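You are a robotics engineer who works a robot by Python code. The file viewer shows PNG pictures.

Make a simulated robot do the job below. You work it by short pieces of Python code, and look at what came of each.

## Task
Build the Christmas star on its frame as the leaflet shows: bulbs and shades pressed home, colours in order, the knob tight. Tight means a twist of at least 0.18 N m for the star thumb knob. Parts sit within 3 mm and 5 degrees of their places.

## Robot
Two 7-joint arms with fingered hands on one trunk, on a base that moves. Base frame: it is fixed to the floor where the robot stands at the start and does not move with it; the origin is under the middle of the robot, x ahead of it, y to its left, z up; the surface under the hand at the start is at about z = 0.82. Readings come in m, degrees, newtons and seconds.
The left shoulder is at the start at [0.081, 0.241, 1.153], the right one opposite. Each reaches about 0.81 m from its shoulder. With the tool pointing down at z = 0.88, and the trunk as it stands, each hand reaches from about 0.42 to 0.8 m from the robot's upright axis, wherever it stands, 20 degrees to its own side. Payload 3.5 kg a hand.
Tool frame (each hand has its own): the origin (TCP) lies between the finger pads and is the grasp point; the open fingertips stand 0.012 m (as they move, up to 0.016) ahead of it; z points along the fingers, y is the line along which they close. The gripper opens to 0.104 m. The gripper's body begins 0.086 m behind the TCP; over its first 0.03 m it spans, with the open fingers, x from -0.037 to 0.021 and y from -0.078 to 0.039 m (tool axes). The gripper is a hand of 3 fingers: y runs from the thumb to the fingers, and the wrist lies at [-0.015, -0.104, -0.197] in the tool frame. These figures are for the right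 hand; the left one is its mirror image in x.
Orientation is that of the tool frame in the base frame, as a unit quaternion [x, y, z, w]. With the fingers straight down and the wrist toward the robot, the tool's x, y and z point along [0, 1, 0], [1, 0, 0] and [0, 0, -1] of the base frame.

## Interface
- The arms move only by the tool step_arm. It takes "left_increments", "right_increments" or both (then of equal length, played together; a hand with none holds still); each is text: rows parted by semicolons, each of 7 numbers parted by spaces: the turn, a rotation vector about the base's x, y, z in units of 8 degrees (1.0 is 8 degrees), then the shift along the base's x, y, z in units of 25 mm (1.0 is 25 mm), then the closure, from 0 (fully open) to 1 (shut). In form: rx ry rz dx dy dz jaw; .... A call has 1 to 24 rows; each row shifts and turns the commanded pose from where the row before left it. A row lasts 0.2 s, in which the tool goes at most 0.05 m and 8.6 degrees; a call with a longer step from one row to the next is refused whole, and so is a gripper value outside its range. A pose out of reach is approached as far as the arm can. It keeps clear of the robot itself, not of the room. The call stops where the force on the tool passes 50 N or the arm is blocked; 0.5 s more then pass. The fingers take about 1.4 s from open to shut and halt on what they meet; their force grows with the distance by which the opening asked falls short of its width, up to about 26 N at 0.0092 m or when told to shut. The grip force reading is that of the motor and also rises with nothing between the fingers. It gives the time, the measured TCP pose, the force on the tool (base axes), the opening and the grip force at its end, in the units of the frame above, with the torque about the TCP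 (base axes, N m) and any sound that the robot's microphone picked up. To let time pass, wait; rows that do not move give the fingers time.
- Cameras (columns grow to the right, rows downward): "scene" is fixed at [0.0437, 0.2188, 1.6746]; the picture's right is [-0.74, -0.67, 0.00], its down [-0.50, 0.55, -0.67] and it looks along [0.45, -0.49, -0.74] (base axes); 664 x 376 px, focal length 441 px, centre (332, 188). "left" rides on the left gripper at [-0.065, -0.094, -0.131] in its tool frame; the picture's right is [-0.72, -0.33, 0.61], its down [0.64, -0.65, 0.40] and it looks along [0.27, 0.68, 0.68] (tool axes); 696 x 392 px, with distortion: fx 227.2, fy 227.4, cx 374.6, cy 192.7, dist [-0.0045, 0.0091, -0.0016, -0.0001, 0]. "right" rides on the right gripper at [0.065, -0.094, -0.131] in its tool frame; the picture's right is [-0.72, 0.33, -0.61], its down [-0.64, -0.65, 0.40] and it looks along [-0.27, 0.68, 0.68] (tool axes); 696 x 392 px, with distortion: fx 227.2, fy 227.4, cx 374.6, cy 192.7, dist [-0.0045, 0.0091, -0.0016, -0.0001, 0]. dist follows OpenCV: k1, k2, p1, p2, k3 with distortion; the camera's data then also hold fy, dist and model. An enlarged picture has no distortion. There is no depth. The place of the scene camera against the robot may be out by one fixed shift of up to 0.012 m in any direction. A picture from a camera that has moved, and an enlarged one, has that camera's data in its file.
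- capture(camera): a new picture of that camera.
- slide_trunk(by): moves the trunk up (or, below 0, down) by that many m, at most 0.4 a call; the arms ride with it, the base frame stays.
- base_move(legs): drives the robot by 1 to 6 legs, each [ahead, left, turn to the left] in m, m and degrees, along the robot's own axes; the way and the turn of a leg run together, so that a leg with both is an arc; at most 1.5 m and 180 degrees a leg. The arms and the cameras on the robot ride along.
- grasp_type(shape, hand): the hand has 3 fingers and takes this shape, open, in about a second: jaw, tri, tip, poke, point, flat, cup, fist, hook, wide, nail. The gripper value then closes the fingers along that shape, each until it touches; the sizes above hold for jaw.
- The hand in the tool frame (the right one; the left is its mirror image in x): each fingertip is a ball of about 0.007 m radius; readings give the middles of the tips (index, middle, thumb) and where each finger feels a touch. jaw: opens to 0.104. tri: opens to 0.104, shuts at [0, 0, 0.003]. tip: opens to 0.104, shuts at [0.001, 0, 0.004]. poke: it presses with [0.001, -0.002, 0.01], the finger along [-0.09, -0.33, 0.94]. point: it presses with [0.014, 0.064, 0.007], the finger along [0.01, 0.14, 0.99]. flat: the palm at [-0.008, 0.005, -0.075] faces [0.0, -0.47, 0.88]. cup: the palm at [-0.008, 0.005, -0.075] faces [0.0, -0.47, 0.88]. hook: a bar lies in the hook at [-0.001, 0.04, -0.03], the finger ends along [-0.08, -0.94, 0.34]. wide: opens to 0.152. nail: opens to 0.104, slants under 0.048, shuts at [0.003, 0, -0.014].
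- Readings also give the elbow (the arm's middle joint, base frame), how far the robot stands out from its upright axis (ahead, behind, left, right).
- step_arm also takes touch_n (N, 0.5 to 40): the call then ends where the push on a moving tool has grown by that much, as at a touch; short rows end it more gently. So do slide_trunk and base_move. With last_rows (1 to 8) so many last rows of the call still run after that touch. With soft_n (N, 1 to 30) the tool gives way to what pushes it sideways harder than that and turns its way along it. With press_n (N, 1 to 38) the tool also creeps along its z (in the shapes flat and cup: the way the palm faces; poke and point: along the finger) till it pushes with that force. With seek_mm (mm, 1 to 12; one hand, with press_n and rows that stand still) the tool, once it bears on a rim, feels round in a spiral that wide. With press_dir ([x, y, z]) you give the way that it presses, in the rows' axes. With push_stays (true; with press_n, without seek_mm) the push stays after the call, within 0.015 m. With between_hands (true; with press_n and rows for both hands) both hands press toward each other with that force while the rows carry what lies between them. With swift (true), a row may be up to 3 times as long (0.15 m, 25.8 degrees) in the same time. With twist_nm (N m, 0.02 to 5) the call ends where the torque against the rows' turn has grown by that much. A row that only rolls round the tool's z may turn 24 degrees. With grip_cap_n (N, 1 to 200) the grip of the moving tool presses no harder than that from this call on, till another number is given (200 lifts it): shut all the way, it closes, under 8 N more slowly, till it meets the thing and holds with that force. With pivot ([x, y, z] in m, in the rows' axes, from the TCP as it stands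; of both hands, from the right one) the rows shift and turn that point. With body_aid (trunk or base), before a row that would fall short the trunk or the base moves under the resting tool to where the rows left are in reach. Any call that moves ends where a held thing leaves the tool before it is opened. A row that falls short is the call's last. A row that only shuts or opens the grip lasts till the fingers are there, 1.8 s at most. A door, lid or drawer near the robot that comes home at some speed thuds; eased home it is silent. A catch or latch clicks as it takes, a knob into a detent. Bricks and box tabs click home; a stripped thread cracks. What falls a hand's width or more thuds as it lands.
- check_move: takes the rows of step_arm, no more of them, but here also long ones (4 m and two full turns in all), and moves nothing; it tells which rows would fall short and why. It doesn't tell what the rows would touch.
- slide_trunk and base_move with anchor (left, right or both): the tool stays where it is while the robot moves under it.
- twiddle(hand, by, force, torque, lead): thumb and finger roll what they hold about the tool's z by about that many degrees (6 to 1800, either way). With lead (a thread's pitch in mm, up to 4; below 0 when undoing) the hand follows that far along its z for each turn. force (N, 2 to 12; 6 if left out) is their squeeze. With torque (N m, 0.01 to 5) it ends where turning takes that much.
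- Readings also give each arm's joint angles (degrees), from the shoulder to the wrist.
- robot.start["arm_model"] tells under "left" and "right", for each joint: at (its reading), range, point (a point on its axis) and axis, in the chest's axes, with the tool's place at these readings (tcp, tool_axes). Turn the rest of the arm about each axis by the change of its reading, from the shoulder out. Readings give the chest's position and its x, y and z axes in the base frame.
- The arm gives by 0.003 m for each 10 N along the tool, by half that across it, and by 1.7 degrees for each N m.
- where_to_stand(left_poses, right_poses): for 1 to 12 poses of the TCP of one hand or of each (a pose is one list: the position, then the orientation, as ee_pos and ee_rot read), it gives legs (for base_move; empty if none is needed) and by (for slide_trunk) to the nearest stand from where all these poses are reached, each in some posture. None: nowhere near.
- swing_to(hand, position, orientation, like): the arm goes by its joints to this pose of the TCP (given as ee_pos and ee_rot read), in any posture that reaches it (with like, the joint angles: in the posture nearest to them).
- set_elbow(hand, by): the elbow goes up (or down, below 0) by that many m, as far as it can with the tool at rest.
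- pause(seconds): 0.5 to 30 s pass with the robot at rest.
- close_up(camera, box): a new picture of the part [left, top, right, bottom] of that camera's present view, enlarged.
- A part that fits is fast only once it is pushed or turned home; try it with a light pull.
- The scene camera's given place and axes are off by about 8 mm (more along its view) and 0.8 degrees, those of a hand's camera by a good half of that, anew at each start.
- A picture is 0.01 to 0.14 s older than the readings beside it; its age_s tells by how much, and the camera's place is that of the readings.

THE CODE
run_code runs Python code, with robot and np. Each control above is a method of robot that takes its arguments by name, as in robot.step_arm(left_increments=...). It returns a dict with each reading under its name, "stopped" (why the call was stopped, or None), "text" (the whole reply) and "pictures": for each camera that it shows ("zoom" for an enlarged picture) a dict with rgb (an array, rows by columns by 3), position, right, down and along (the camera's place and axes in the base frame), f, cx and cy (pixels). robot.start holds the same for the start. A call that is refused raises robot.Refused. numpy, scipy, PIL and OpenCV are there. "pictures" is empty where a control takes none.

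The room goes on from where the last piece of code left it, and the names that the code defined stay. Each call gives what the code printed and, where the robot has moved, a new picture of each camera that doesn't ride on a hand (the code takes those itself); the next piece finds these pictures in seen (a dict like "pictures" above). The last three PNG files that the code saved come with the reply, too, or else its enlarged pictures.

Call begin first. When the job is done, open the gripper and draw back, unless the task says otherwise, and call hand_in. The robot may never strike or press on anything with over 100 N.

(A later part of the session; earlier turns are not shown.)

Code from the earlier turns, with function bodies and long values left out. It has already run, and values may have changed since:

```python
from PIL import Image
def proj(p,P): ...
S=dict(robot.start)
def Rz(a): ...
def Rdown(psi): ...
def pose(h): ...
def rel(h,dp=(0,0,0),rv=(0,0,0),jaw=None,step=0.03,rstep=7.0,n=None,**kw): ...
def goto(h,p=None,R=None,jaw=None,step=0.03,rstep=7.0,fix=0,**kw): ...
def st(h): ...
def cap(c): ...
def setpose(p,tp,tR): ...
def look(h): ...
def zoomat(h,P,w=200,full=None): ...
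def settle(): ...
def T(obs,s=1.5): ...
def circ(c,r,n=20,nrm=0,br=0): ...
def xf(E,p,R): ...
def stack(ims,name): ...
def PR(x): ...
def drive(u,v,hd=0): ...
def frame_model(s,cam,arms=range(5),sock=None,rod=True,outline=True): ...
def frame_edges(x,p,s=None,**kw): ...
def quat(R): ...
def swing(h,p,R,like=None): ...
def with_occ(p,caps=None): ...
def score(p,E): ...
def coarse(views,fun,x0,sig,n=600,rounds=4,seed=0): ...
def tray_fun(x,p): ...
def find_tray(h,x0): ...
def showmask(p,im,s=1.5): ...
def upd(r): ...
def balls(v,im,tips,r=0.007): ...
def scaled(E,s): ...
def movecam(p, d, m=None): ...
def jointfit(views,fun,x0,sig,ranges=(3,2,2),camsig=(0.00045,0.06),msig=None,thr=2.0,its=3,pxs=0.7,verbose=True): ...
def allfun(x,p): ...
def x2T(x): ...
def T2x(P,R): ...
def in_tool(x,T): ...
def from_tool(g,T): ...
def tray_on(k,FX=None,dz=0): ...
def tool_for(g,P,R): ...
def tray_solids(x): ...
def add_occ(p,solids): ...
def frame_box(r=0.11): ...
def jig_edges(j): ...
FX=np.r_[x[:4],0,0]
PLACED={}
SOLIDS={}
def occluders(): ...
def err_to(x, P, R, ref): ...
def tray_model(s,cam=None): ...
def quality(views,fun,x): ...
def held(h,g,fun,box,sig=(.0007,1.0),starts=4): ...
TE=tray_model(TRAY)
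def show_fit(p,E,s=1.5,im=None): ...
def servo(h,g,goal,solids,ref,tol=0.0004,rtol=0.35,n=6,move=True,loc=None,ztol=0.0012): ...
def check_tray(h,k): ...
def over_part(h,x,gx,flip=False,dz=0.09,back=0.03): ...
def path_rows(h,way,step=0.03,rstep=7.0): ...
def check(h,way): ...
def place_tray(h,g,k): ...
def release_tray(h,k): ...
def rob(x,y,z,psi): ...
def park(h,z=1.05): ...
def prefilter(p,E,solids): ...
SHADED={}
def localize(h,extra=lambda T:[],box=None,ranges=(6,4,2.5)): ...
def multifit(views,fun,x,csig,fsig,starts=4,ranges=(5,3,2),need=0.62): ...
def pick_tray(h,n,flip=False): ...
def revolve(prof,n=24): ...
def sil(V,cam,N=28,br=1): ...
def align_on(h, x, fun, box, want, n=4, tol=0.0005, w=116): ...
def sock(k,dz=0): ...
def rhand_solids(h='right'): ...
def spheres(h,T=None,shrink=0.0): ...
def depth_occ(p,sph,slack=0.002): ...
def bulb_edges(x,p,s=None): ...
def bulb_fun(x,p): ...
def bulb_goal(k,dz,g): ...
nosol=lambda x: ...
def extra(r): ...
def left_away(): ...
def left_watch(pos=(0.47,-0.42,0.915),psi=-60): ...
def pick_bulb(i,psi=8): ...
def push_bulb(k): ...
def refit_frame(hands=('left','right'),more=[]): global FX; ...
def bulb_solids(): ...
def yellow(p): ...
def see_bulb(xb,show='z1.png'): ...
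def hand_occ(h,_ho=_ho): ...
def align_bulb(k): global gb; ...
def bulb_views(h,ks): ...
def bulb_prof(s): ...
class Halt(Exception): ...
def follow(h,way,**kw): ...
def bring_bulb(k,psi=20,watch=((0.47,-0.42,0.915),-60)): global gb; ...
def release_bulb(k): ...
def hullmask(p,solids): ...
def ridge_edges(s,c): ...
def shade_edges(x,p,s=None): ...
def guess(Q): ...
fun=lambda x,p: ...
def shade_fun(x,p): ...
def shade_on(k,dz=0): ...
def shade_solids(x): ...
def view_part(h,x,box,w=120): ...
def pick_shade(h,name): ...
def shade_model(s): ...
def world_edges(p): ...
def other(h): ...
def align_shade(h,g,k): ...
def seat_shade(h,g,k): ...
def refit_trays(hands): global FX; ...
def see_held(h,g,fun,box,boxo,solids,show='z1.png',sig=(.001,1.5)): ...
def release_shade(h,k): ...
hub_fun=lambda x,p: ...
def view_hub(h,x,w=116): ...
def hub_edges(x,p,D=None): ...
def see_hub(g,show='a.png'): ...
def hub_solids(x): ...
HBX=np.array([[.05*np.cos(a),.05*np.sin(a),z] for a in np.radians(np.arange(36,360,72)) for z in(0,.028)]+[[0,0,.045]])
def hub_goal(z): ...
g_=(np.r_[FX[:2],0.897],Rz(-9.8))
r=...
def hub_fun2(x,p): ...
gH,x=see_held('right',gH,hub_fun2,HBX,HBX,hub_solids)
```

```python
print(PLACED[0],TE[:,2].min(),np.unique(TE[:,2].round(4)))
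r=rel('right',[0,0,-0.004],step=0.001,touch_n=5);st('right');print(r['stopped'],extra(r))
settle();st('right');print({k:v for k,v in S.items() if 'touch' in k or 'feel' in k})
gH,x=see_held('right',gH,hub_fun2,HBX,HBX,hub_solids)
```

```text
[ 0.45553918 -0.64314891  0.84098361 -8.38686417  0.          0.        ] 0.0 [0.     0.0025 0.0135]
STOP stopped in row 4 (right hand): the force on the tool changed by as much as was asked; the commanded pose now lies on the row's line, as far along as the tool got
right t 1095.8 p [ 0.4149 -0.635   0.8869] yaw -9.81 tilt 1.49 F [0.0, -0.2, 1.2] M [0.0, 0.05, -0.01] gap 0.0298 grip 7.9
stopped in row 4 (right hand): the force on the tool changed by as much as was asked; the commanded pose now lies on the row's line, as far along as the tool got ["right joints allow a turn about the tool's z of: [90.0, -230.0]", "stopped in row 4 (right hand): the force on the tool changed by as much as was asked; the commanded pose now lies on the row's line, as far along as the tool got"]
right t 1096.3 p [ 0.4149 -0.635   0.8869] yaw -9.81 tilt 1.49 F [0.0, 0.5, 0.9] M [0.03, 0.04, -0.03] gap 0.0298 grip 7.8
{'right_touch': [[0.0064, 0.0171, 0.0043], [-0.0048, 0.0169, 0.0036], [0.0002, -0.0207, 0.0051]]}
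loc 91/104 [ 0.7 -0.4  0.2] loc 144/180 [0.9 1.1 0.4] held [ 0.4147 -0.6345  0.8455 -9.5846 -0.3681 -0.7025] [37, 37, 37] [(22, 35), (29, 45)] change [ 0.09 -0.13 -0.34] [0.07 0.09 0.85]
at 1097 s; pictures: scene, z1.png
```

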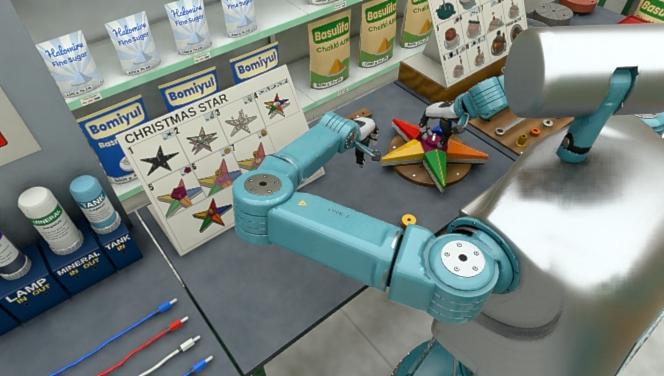

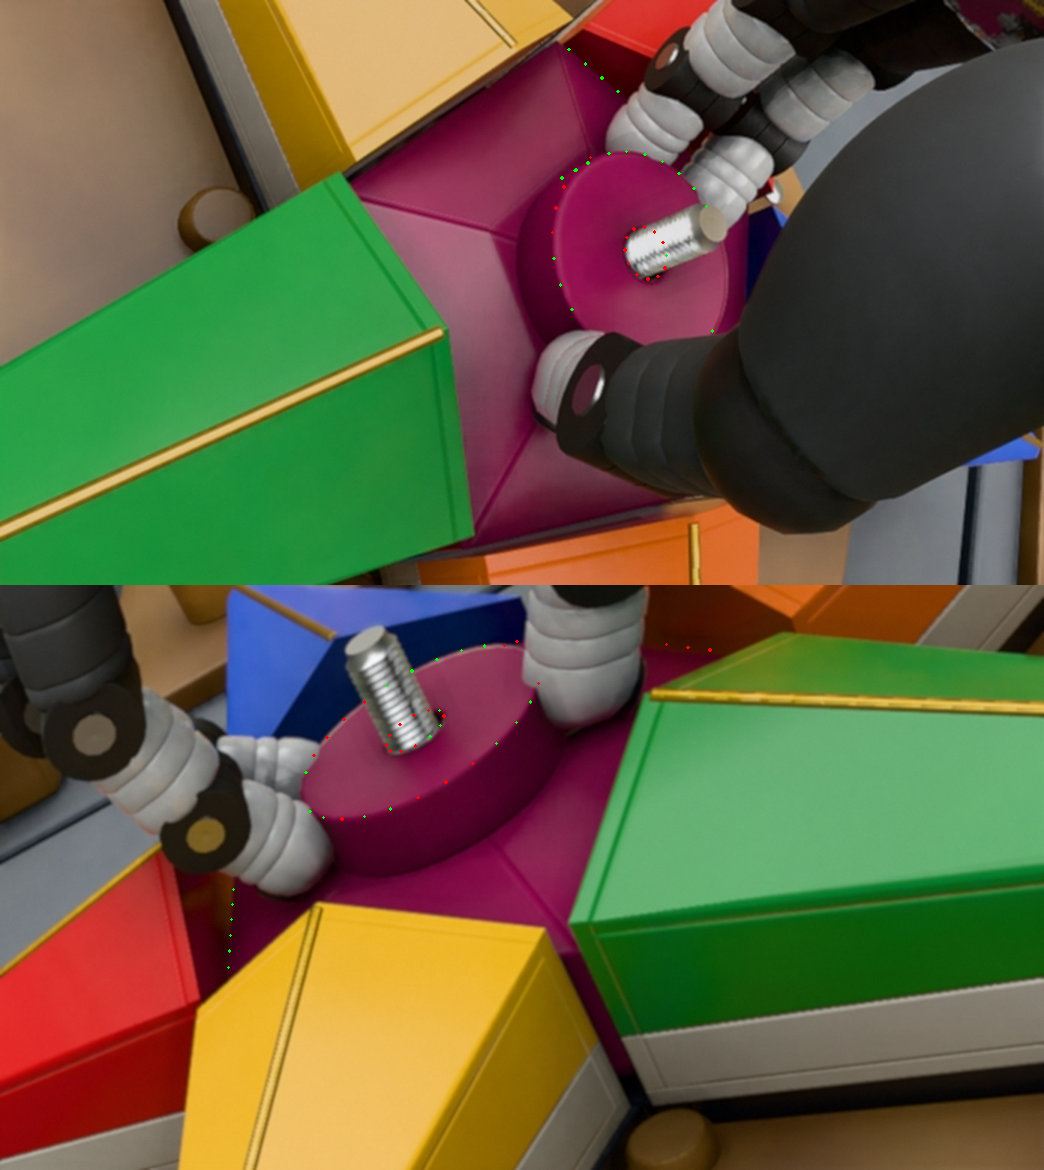

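```python
r=rel('right',jaw=0.645,n=1);settle();st('right');print(extra(r),S.get('right_touch'),S['right_fingertips'])
stack([Image.fromarray(zoomat('left',np.r_[FX[:2],0.85]+HBX,w=116)['rgb']).resize((1044,588))],'a.png')
r=rel('right',[0,0,0.012],step=0.003,touch_n=3);st('right')
r=rel('right',[0,0,0.045],step=0.01,touch_n=3);settle();st('right')
def hub_here(x,hs=('right','left'),show='z1.png'):
    Ts={h:localize(h,lambda T:hub_solids(x)+(rhand_solids('right') if h=='left' else []))[0] for h in hs}
    sp=[spheres(h,Ts[h]) for h in hs];P,R=PR(x)
    vs=[depth_occ(setpose(zoomat(h,P+HBX@R.T,w=116),*Ts[h]),sp) for h in hs]
    xx,sd,v2,info=jointfit(vs,hub_fun2,x,[.001,.001,.002,1.5,1,1],ranges=(10,6,4,3,2),camsig=(0.00015,0.02))
    print('hub',xx.round(4),sd.round(4));stack([show_fit(p,hub_fun2(xx,p)) for p in v2],show);return xx,v2
XHP,vs=hub_here(np.r_[x[:2],0.8445,-9.4,0,0])
```

```text
right t 1098.3 p [ 0.415  -0.635   0.8868] yaw -9.80 tilt 1.72 F [-0.3, -0.4, 0.8] M [0.0, 0.0, -0.04] gap 0.0358 grip 0.0
["right joints allow a turn about the tool's z of: [90.0, -230.0]"] None [[0.009, 0.0247, 0.0043], [-0.009, 0.0261, 0.0048], [0.001, -0.0276, 0.0031]]
right t 1099.6 p [ 0.4153 -0.6364  0.8979] yaw -9.80 tilt 1.72 F [0.9, -0.3, 0.0] M [0.04, 0.03, -0.01] gap 0.0358 grip 0.1
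right t 1102.4 p [ 0.4155 -0.6349  0.9436] yaw -9.80 tilt 1.72 F [0.4, 0.2, 1.1] M [0.01, 0.01, 0.03] gap 0.0358 grip 0.1
loc 145/170 [-0.2 -0.8  0.3] loc 170/209 [0.7 0.9 0.4] inl ['56/72', '42/68'] med 0.26
hub [ 0.4157 -0.6347  0.8445 -9.0034 -0.0888 -0.0678] [1.000e-04 2.000e-04 2.000e-04 1.006e-01 7.500e-02 9.470e-02]
at 1102 s; pictures: scene, a.png, z1.png
```

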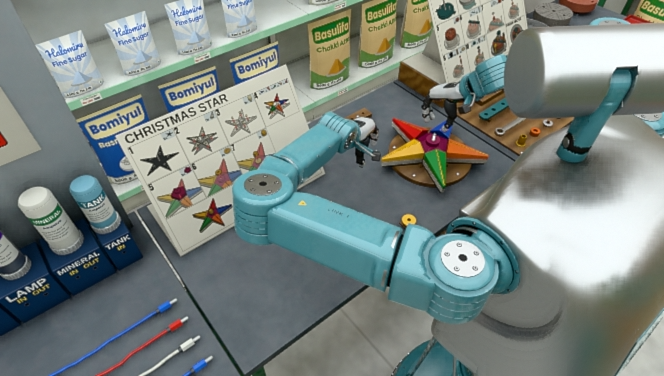

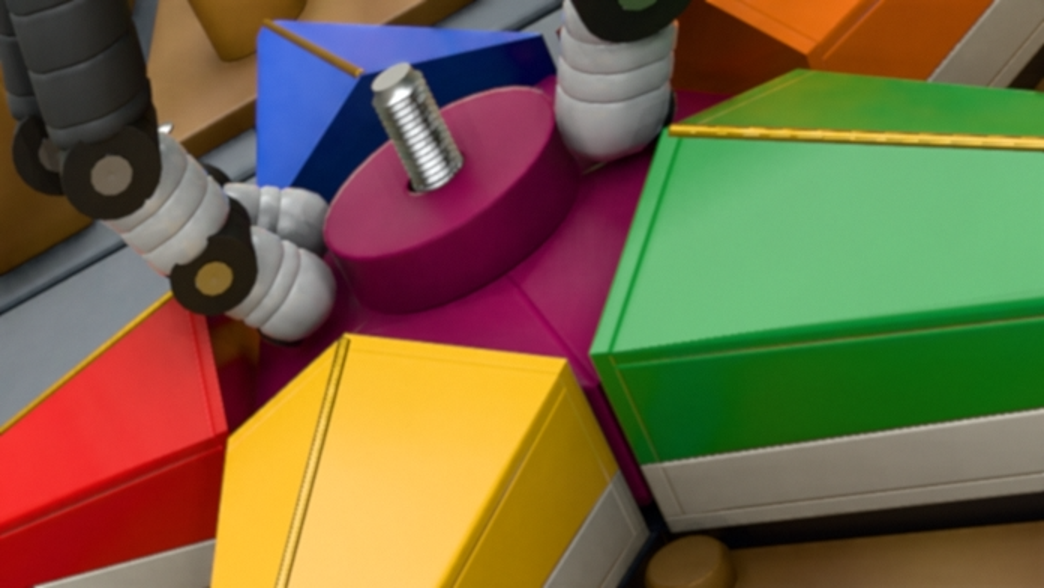

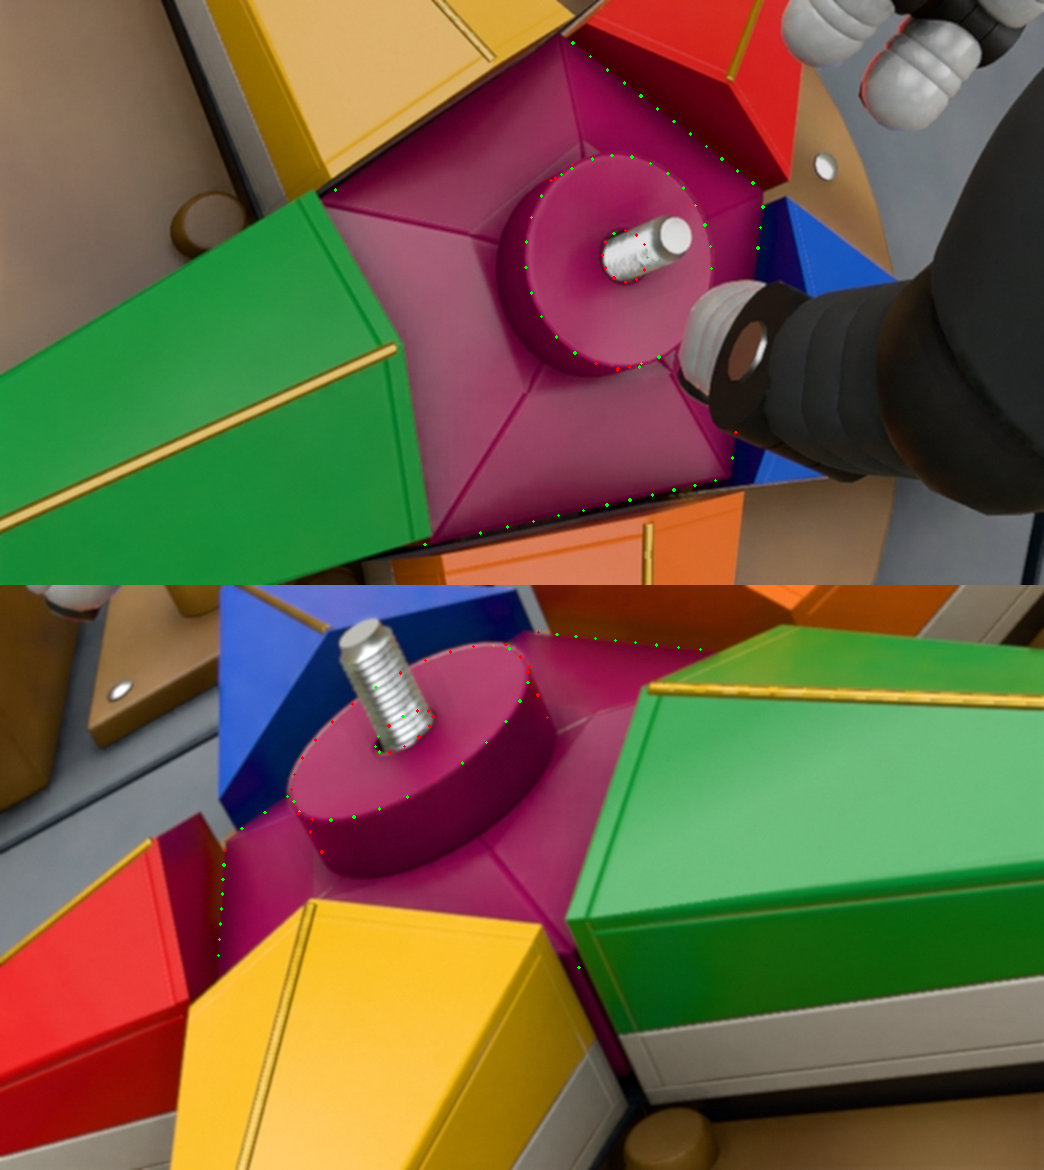

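```python
follow('right',[(np.array([0.425,-0.635,0.985]),Rdown(-9))])
follow('left',[(np.array([0.47,-0.40,0.98]),Rdown(-55)),(np.array([0.42,-0.24,1.0]),Rdown(-45))])
drive(-0.06,-0.17)
st('right');st('left')
stack([Image.fromarray(look(h)['rgb']).resize((1044,588),Image.LANCZOS) for h in ['right','left']],'b.png')
```

```text
right q [107.3, 59.0, -93.5, 130.9, 59.8, -78.6, 75.0] elbow [0.1665, -0.8683, 1.1808]
left q [118.7, 67.6, -101.0, 140.3, 75.6, -59.9, 43.1] elbow [0.2839, 0.1168, 1.1951]
base [-0.0907, -0.1591, -9.1] [-0.063 -0.172] None
right t 1107.9 p [ 0.3452 -0.4455  0.9856] yaw -8.60 tilt 0.16 F [0.2, 0.1, 0.6] M [0.0, 0.01, 0.01] gap 0.0358 grip 0.1
left t 1107.9 p [ 0.3365 -0.0476  0.9964] yaw -44.72 tilt 0.41 F [1.0, -0.4, -0.6] M [0.0, -0.01, 0.0] gap 0.0521 grip 0.1
at 1108 s; pictures: scene, b.png
```

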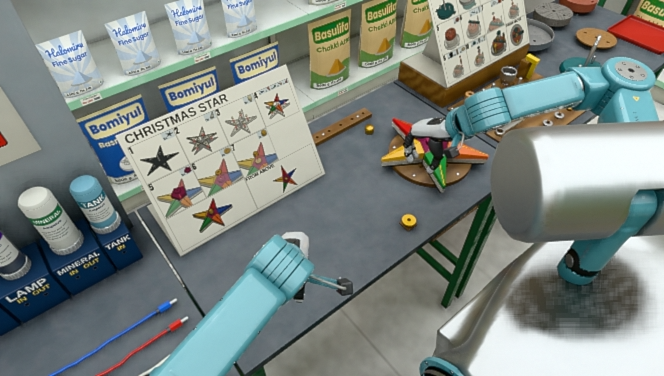

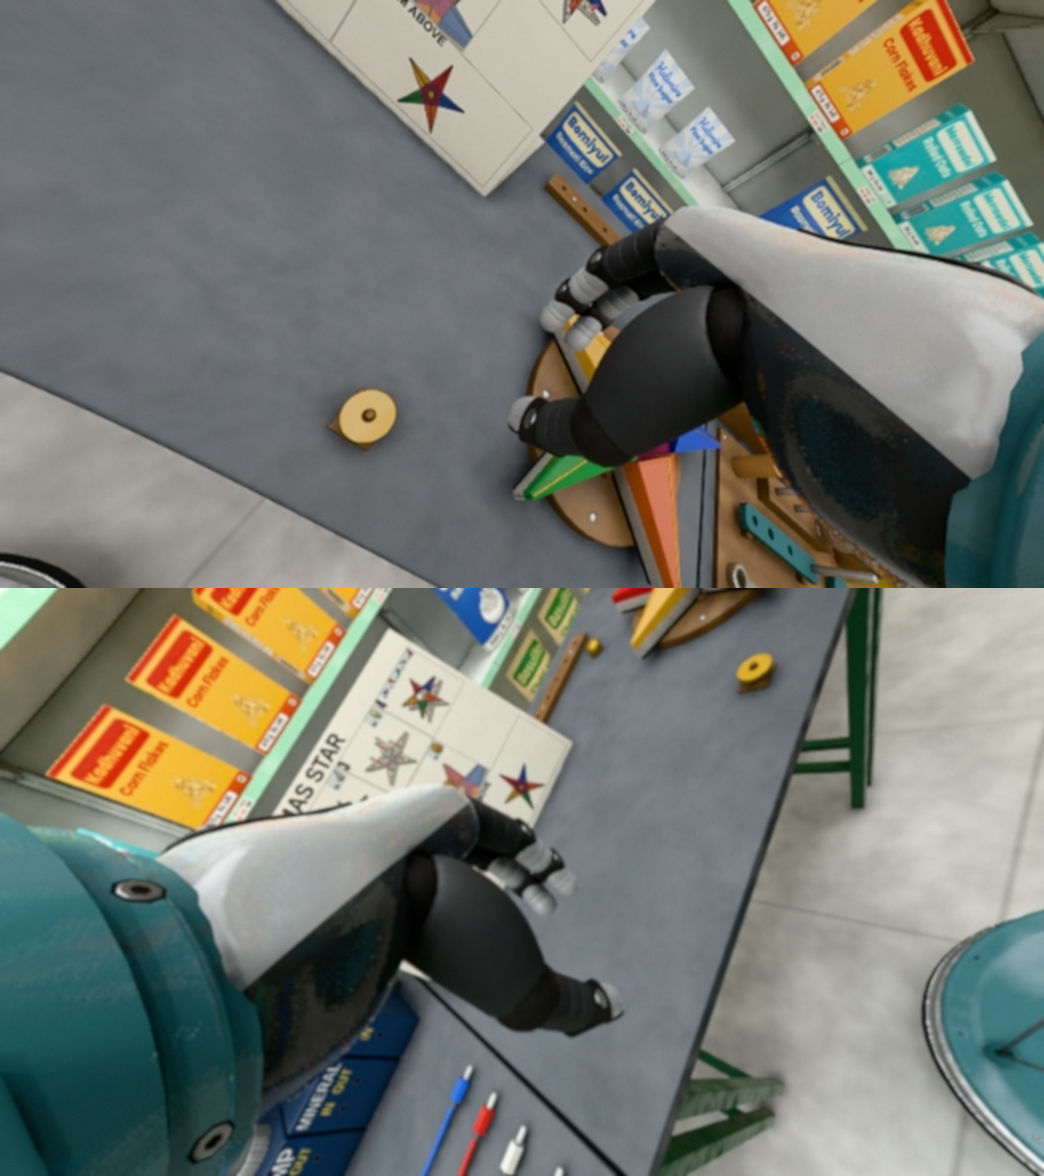

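```python
W0=np.array([0.324,-0.402,0.843])
wl=[(np.array([0.375,-0.20,0.95]),Rdown(-55)),(np.array([0.385,-0.265,0.875]),Rdown(-60))]
check('left',wl);check('right',[(np.array([0.324,-0.402,0.905]),Rdown(10)),(np.array([0.324,-0.402,0.85]),Rdown(10))])
follow('right',[(np.array([0.324,-0.402,0.905]),Rdown(10))],jaw=0.45)
follow('left',wl,touch_n=4);settle()
WB=np.array([[a,b,c] for a in(-.025,.025) for b in(-.025,.025) for c in(-.02,.012)])
WV=[zoomat(h,W0+WB,w=116) for h in('right','left')]
stack([Image.fromarray(v['rgb']).resize((1044,588),Image.LANCZOS) for v in WV],'a.png')
```

```text
check: every row is in reach
left fingertips at the last pose, as now bent (base frame): [[0.395, -0.3, 0.871], [0.411, -0.291, 0.871], [0.368, -0.236, 0.872]]
check: every row is in reach
right fingertips at the last pose, as now bent (base frame): [[0.347, -0.389, 0.846], [0.351, -0.407, 0.846], [0.298, -0.407, 0.847]]
right q [96.1, 58.4, -98.3, 133.8, 47.1, -65.4, 66.6] elbow [0.0905, -0.6778, 1.1375]
left q [99.0, 21.8, -104.6, 104.3, 59.4, -46.3, 45.6] elbow [0.3255, 0.1014, 1.1437]
at 1124 s; pictures: scene, a.png
```

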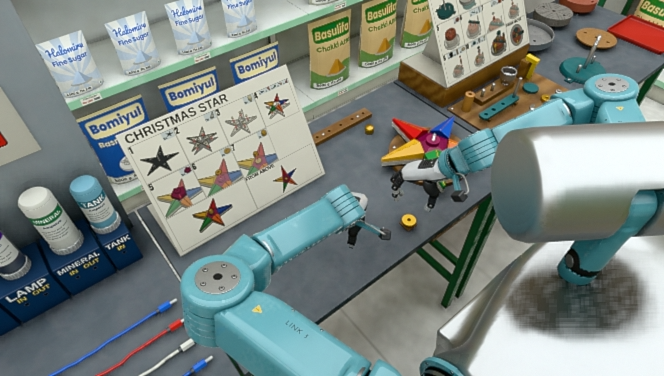

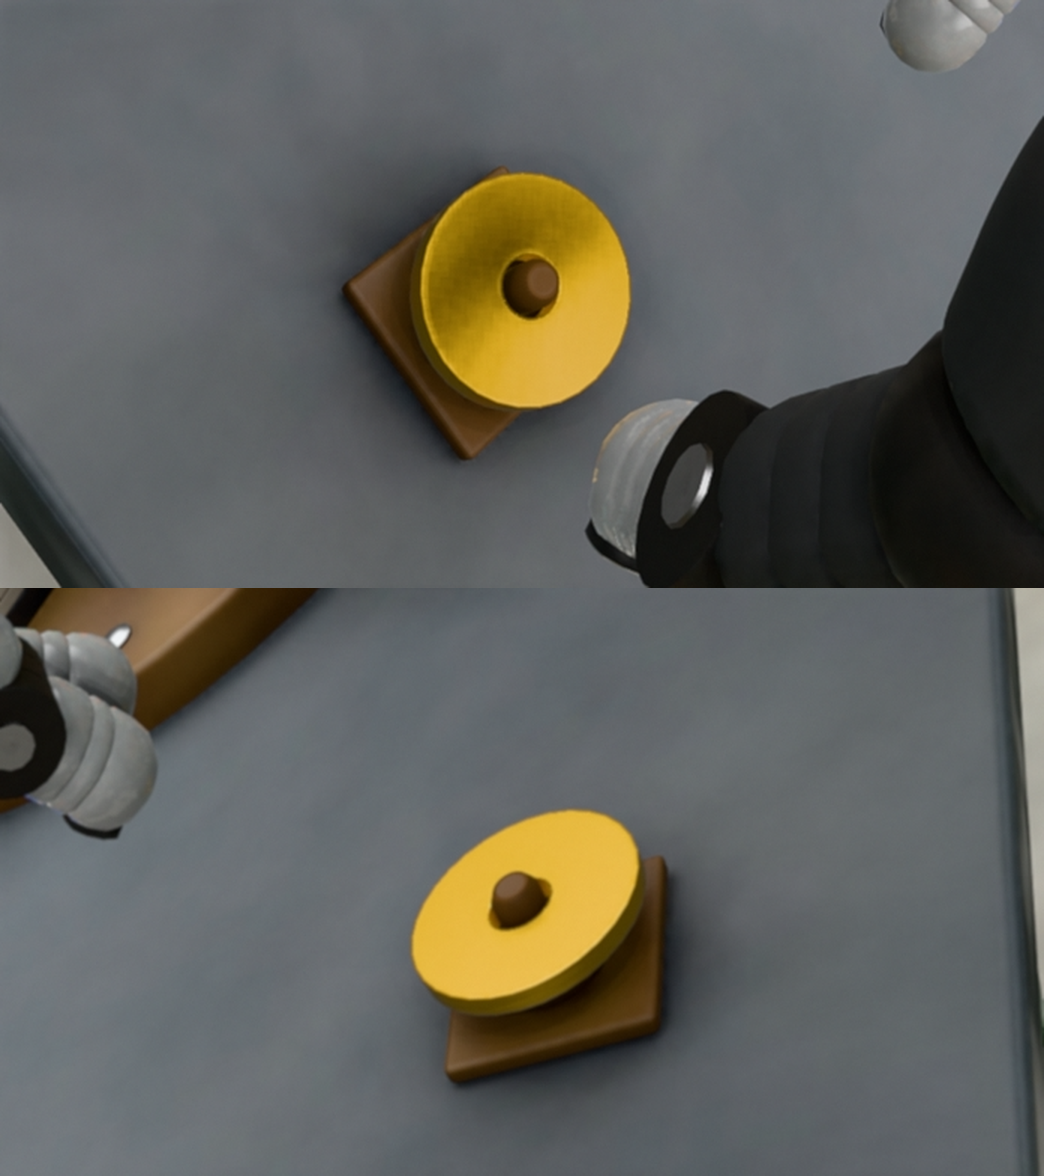

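```python
R_,L_=WV
cW,e=T([(R_,530,287),(L_,521,903-588)]);print(cW,e)
print('peg',T([(R_,541,281),(L_,514,887-588)]))
print('base corner',T([(R_,349,288),(L_,656,1027-588)]))
def wash_edges(x,p,D=None,hole=True):
    # origin at the centre of the top face
    ro,ri,t=WASH if D is None else D
    P,R=PR(x);cam=R.T@(p['position']-P)
    lo=circ([0,0,-t],ro,40,nrm=1,br=0)
    E=[circ([0,0,0],ro,40),lo]
    if hole: E.append(circ([0,0,0],ri,14))
    return xf(np.vstack(E),P,R)
WASH=np.array([0.018,0.005,0.0035])
x0=np.r_[cW,0,0,0,WASH]
x,sd,vs,info=jointfit(WV,lambda x,p:wash_edges(x[:6],p,x[6:]),x0,[.002,.002,.002,0,0.3,0.3,.002,.001,.001],ranges=(20,12,8,5,3,2))
print(x.round(4),sd.round(4),info['d'].round(4))
stack([show_fit(p,wash_edges(x[:6],p,x[6:])) for p in vs],'b.png')
```

```text
[ 0.32296894 -0.40031067  0.83943034] 0.00023139465685616001
peg (array([ 0.32285582, -0.40008789,  0.84316432]), np.float64(0.0003523513973879013))
base corner (array([ 0.31103637, -0.38309556,  0.82215825]), np.float64(0.0005351738277322967))
inl ['69/69', '68/71'] med 0.15
[ 3.232e-01 -4.001e-01  8.395e-01  0.000e+00 -1.007e-01 -4.032e-01
  1.670e-02  4.600e-03  1.000e-04] [4.000e-04 5.000e-04 8.000e-04 0.000e+00 1.697e-01 1.734e-01 1.000e-04
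 0.000e+00 1.000e-04] [[-0.0004  0.0001  0.0002 -0.0001 -0.0001  0.    ]
 [ 0.0004 -0.0002 -0.0002  0.0005  0.0001  0.0003]]
at 1124 s; pictures: b.png
```

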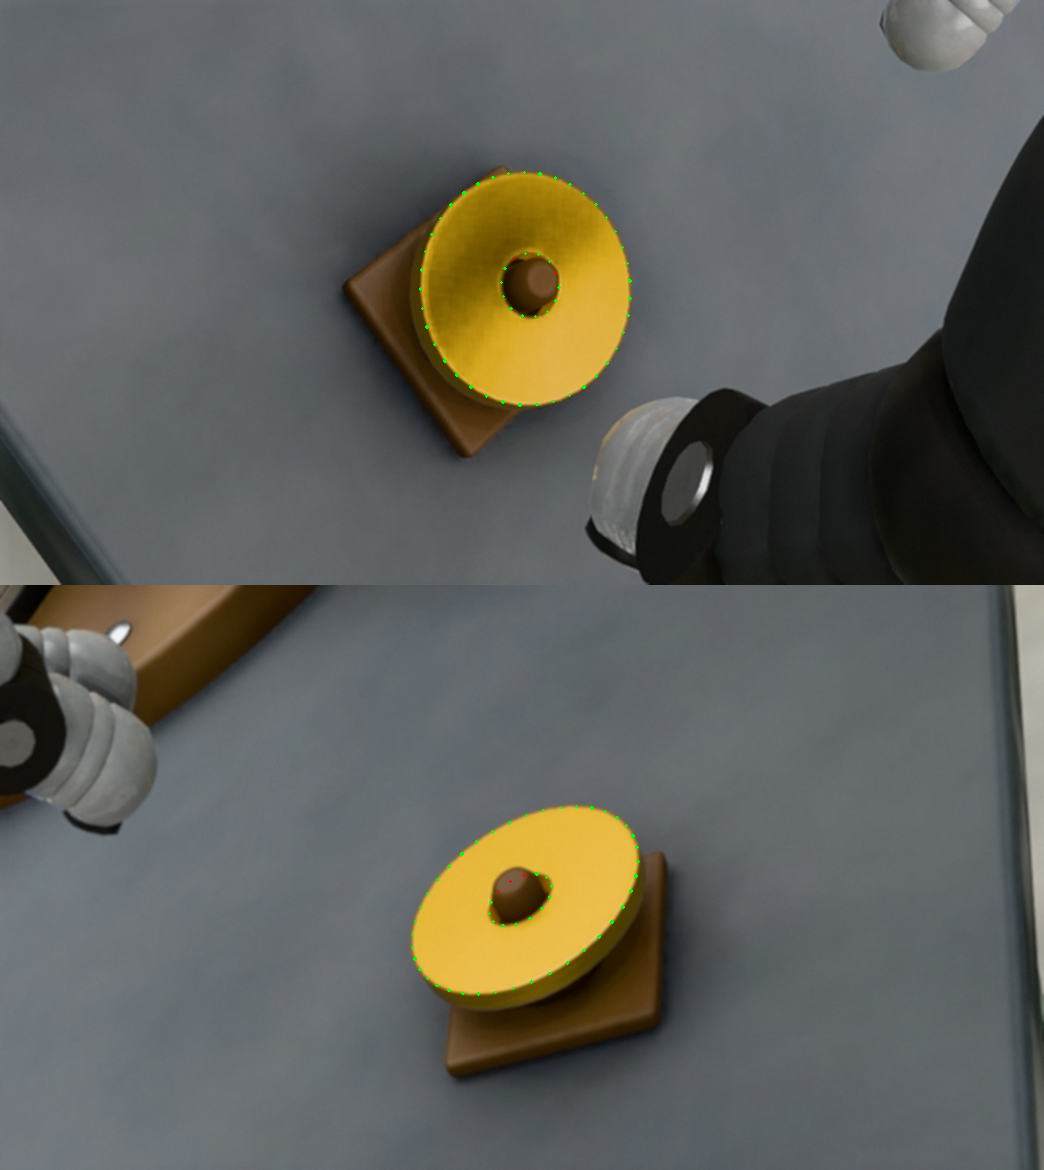

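```python
x0=np.r_[x[:3],0,0,0,0.0167,0.0046,0.004]
x,sd,vs,info=jointfit(WV,lambda x,p:wash_edges(x[:6],p,x[6:]),x0,[.001,.001,.001,0,0.1,0.1,.0005,.0005,.001],ranges=(4,3,2))
print(x.round(4),sd.round(4));WASH=x[6:].copy();XW=x[:6].copy()
Rg=Rdown(10);c=np.r_[XW[:2],0]+Rg[:,1]*0.0012
goto('right',np.r_[c[:2],0.858],Rg,jaw=0.55,step=0.01,fix=2);st('right')
r=goto('right',np.r_[c[:2],XW[2]-WASH[2]/2+0.004],Rg,step=0.004,touch_n=3);settle();st('right')
wash_fun=lambda x,p:wash_edges(x,p)
def see_wash(x,hs=('right','left'),sig=(.002,0.2),show='z1.png',hole=True):
    sp=[spheres(h) for h in hs]
    vs=[depth_occ(zoomat(h,x[:3]+WB,w=116),sp) for h in hs]
    fun=lambda x,p:wash_edges(x,p,hole=hole)
    top=lambda x,p:fun(x,p)[:40]
    best=[]
    for s in range(4):
        x0=x if s==0 else coarse(vs,fun,x,[sig[0]*.7]*3+[1e-6,sig[1],sig[1]],n=200,seed=s)
        xx,sd,v2,info=jointfit(vs,fun,x0,[sig[0]]*3+[0,sig[1],sig[1]],ranges=(7,5,3,2),verbose=False);best.append((quality(v2,fun,xx),xx,v2,info['inl']))
    best.sort(key=lambda a:-a[0]);q,xx,v2,inl=best[0];g=in_tool(xx,v2[0]['T'])
    print('washer',xx.round(4),[round(b[0]) for b in best],[(int(a),int(b)) for a,b in inl],'in tool',(g[0]*1000).round(2),g[1][:,2].round(3))
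    stack([show_fit(p,fun(xx,p)) for p in v2],show);return g,xx,v2
gW,x,vs=see_wash(XW);print(S['right_fingertips'])
```

```text
inl ['65/69', '66/71'] med 0.19
[ 0.3232 -0.4001  0.8395  0.     -0.0054 -0.0887  0.0168  0.0046  0.004 ] [0.0004 0.0004 0.0006 0.     0.0914 0.0918 0.0001 0.     0.0001]
right t 1126.0 p [ 0.3238 -0.4013  0.8585] yaw 9.66 tilt 0.11 F [-0.7, 0.5, -0.5] M [0.0, 0.01, 0.01] gap 0.0468 grip 0.1
right t 1127.9 p [ 0.3247 -0.4     0.8419] yaw 10.23 tilt 0.26 F [-0.3, 0.0, -0.1] M [-0.04, -0.03, -0.01] gap 0.0468 grip 0.1
washer [ 0.3231 -0.4001  0.8398  0.     -0.1472 -0.3773] [108, 108, 107, 107] [(59, 65), (67, 71)] in tool [ 0.05 -1.12  2.22] [ 0.008  0.002 -1.   ]
[[0.0094, 0.0302, 0.0037], [-0.0085, 0.0314, 0.0042], [0.0, -0.0307, 0.0028]]
at 1128 s; pictures: scene, z1.png
```

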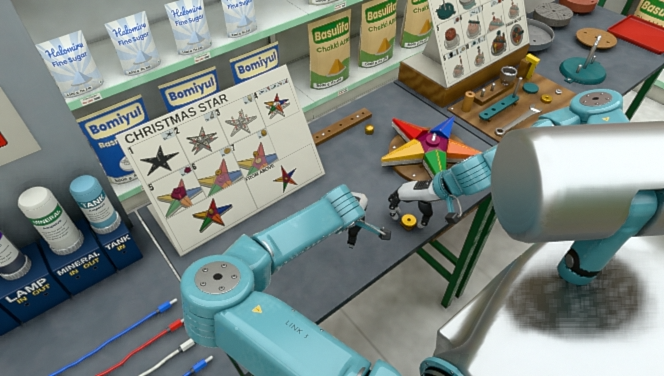

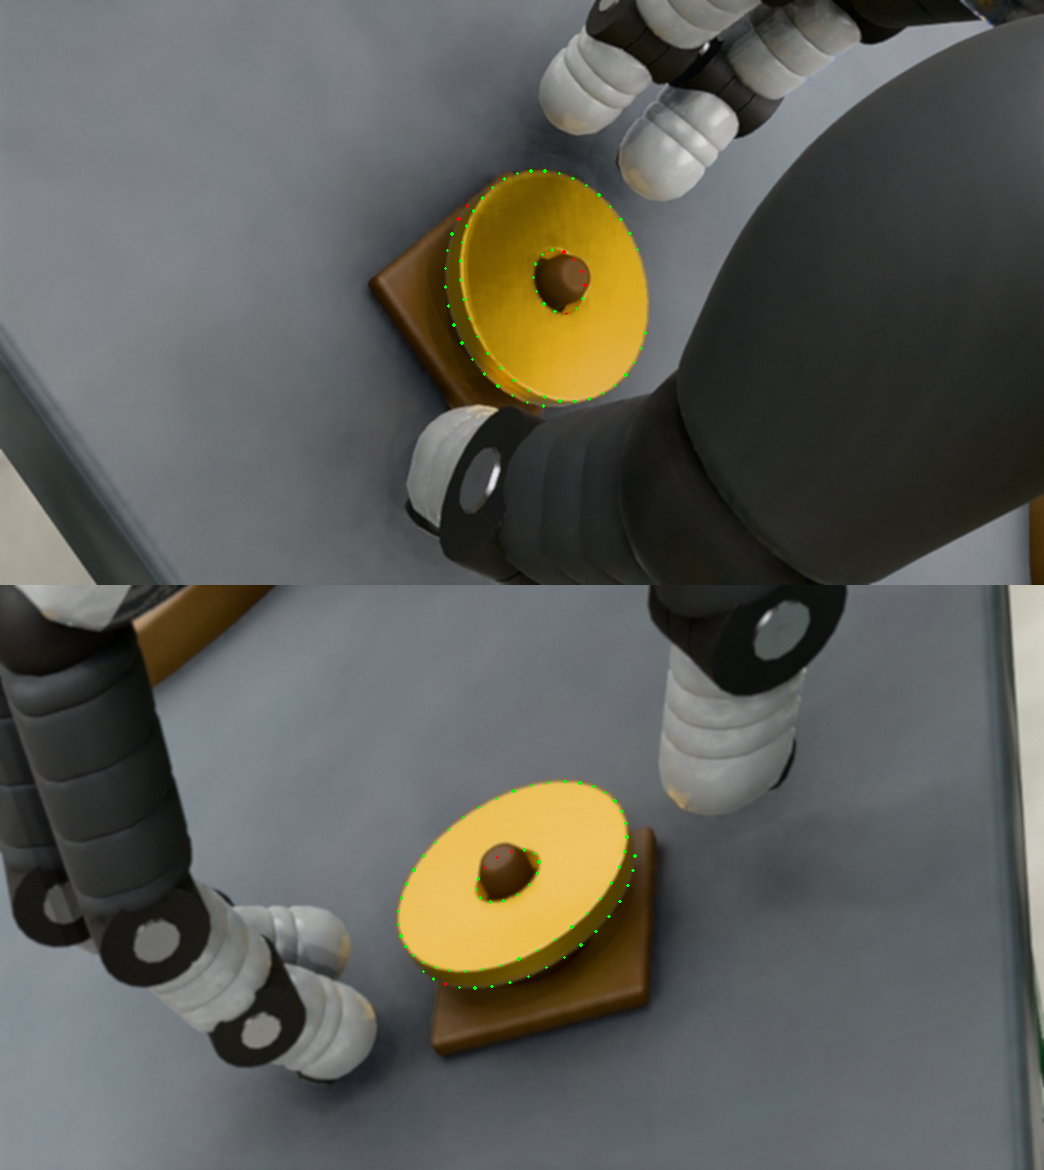

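```python
r=rel('right',jaw=1.0,n=1,grip_cap_n=5);settle();st('right');print(S['right_fingertips'],S.get('right_touch'),extra(r))
gW,x,vs=see_wash(x,sig=(.002,2),show='a.png')
```

```text
right t 1129.7 p [ 0.3248 -0.3999  0.842 ] yaw 10.23 tilt 0.26 F [0.1, -0.6, 1.2] M [-0.02, 0.02, 0.03] gap 0.0266 grip 4.3
[[0.0089, 0.0172, 0.0038], [-0.0088, 0.0195, 0.0027], [0.001, -0.0227, 0.0031]] [[0.0077, 0.0125, 0.0041], [-0.0074, 0.0152, 0.004], [-0.0004, -0.0174, 0.0041]] ["right joints allow a turn about the tool's z of: [110.0, -40.0]"]
washer [ 0.3224 -0.4008  0.8396  0.     -0.717  -1.1042] [70, 70, 70, 70] [(35, 43), (49, 53)] in tool [-0.64 -1.82  2.61] [ 0.022 -0.005 -1.   ]
at 1130 s; pictures: scene, a.png
```

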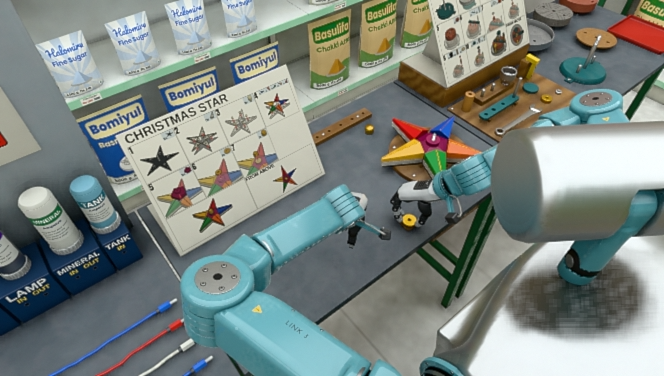

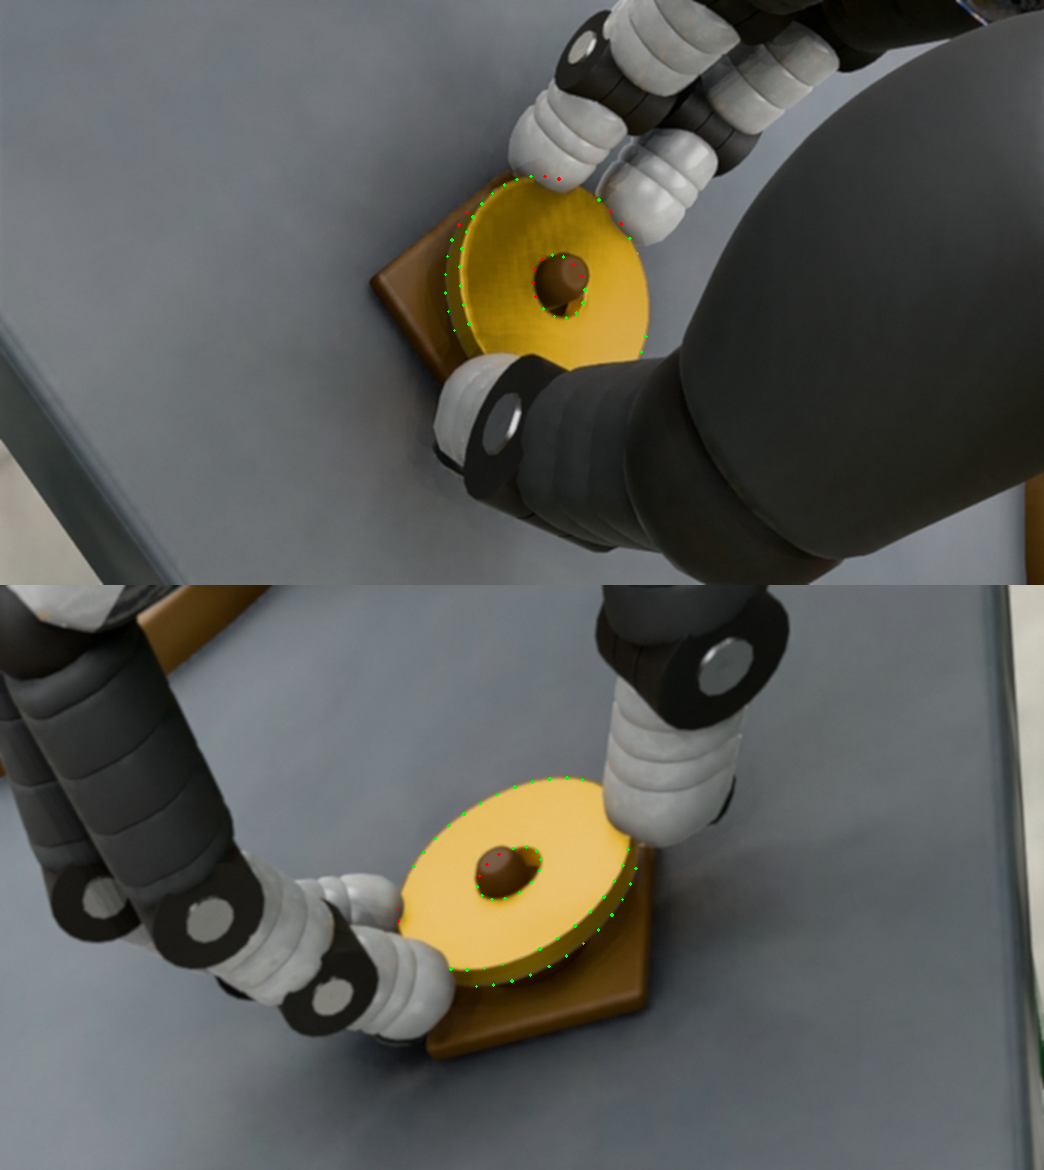

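```python
r=rel('right',[0,0,0.008],step=0.002);st('right');print(extra(r))
r=rel('right',[0,0,0.012],step=0.004);settle();st('right');print(S.get('right_touch'),extra(r))
gW,x,vs=see_wash(from_tool(gW,pose('right')),sig=(.002,3),show='a.png')
```

```text
STOP stopped in row 4 (right hand): the held thing left the tool; the commanded pose is now the measured one
right t 1131.3 p [ 0.325  -0.3977  0.8506] yaw 10.30 tilt 0.36 F [3.6, 1.4, 1.1] M [-0.02, -0.03, -0.03] gap 0.0204 grip 4.8
["right joints allow a turn about the tool's z of: [110.0, -40.0]", 'stopped in row 4 (right hand): the held thing left the tool; the commanded pose is now the measured one']
right t 1133.7 p [ 0.323  -0.397   0.8597] yaw 10.14 tilt 0.26 F [-0.3, 0.4, 0.3] M [0.01, 0.01, 0.0] gap 0.0 grip 5.3
None ["right joints allow a turn about the tool's z of: [110.0, -220.0]"]
washer [ 0.3154 -0.394   0.8574 -0.0817 11.658   4.3576] [11, 10, 10, 6] [(9, 41), (8, 40)] in tool [ 5.09 -6.85  2.3 ] [-0.109  0.188 -0.976]
at 1134 s; pictures: scene, a.png
```

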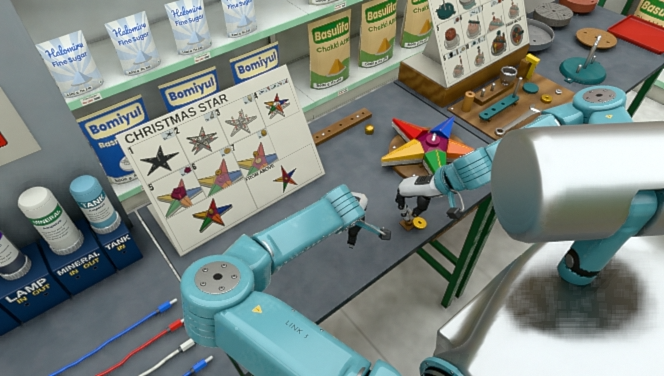

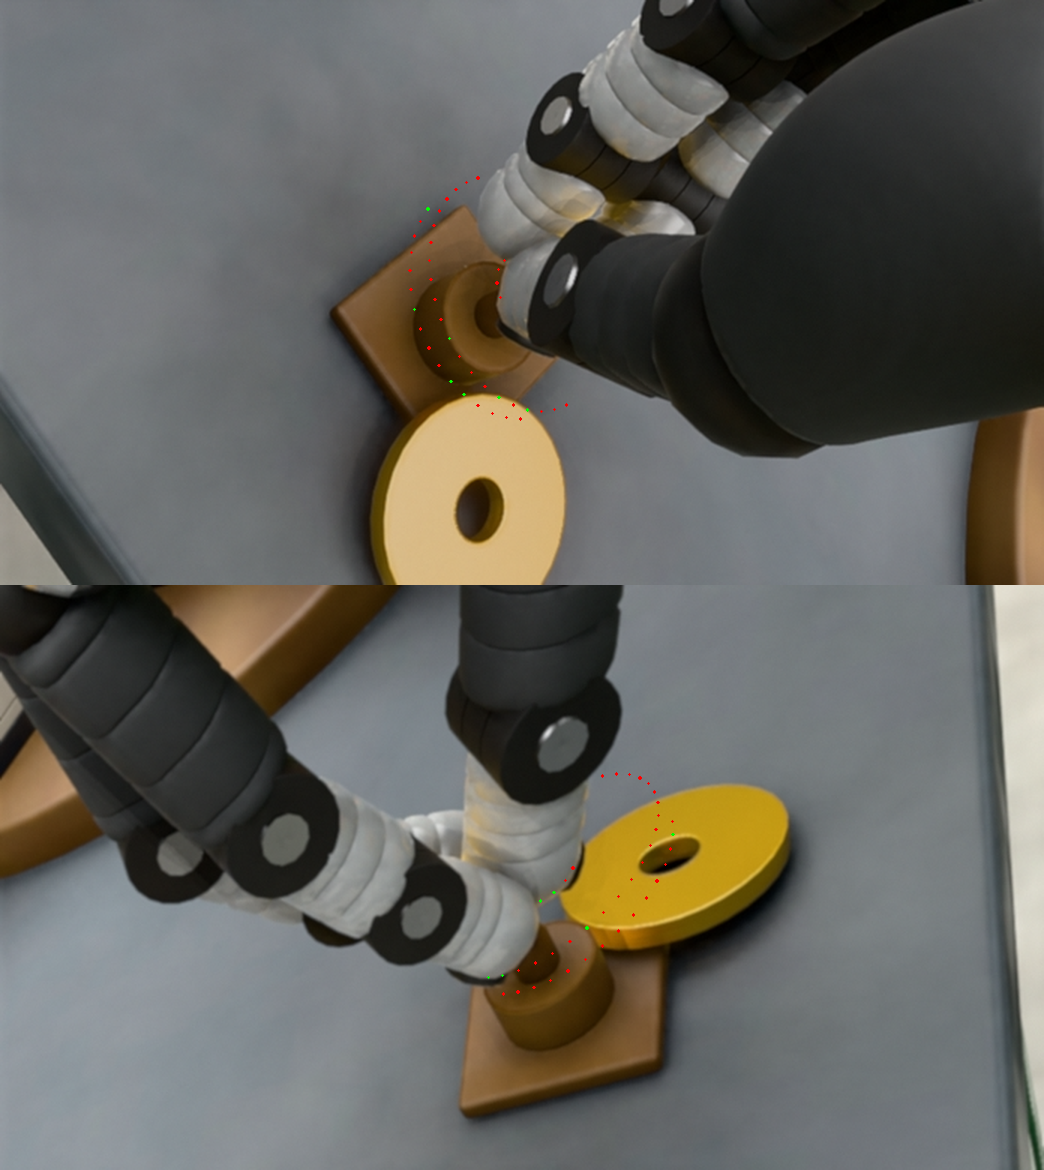

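```python
r=rel('right',[0,0,0.035],step=0.01);r=rel('right',jaw=0.5,n=1);settle();st('right')
W1=np.array([0.305,-0.42,0.826])
WV=[zoomat(h,W1+WB*1.3,w=116) for h in('right','left')]
stack([Image.fromarray(v['rgb']).resize((1044,588),Image.LANCZOS) for v in WV],'a.png')
```

```text
right t 1136.5 p [ 0.3245 -0.3959  0.8939] yaw 10.14 tilt 0.26 F [0.2, -0.6, -0.2] M [-0.01, -0.02, 0.02] gap 0.051 grip 0.1
at 1137 s; pictures: scene, a.png
```

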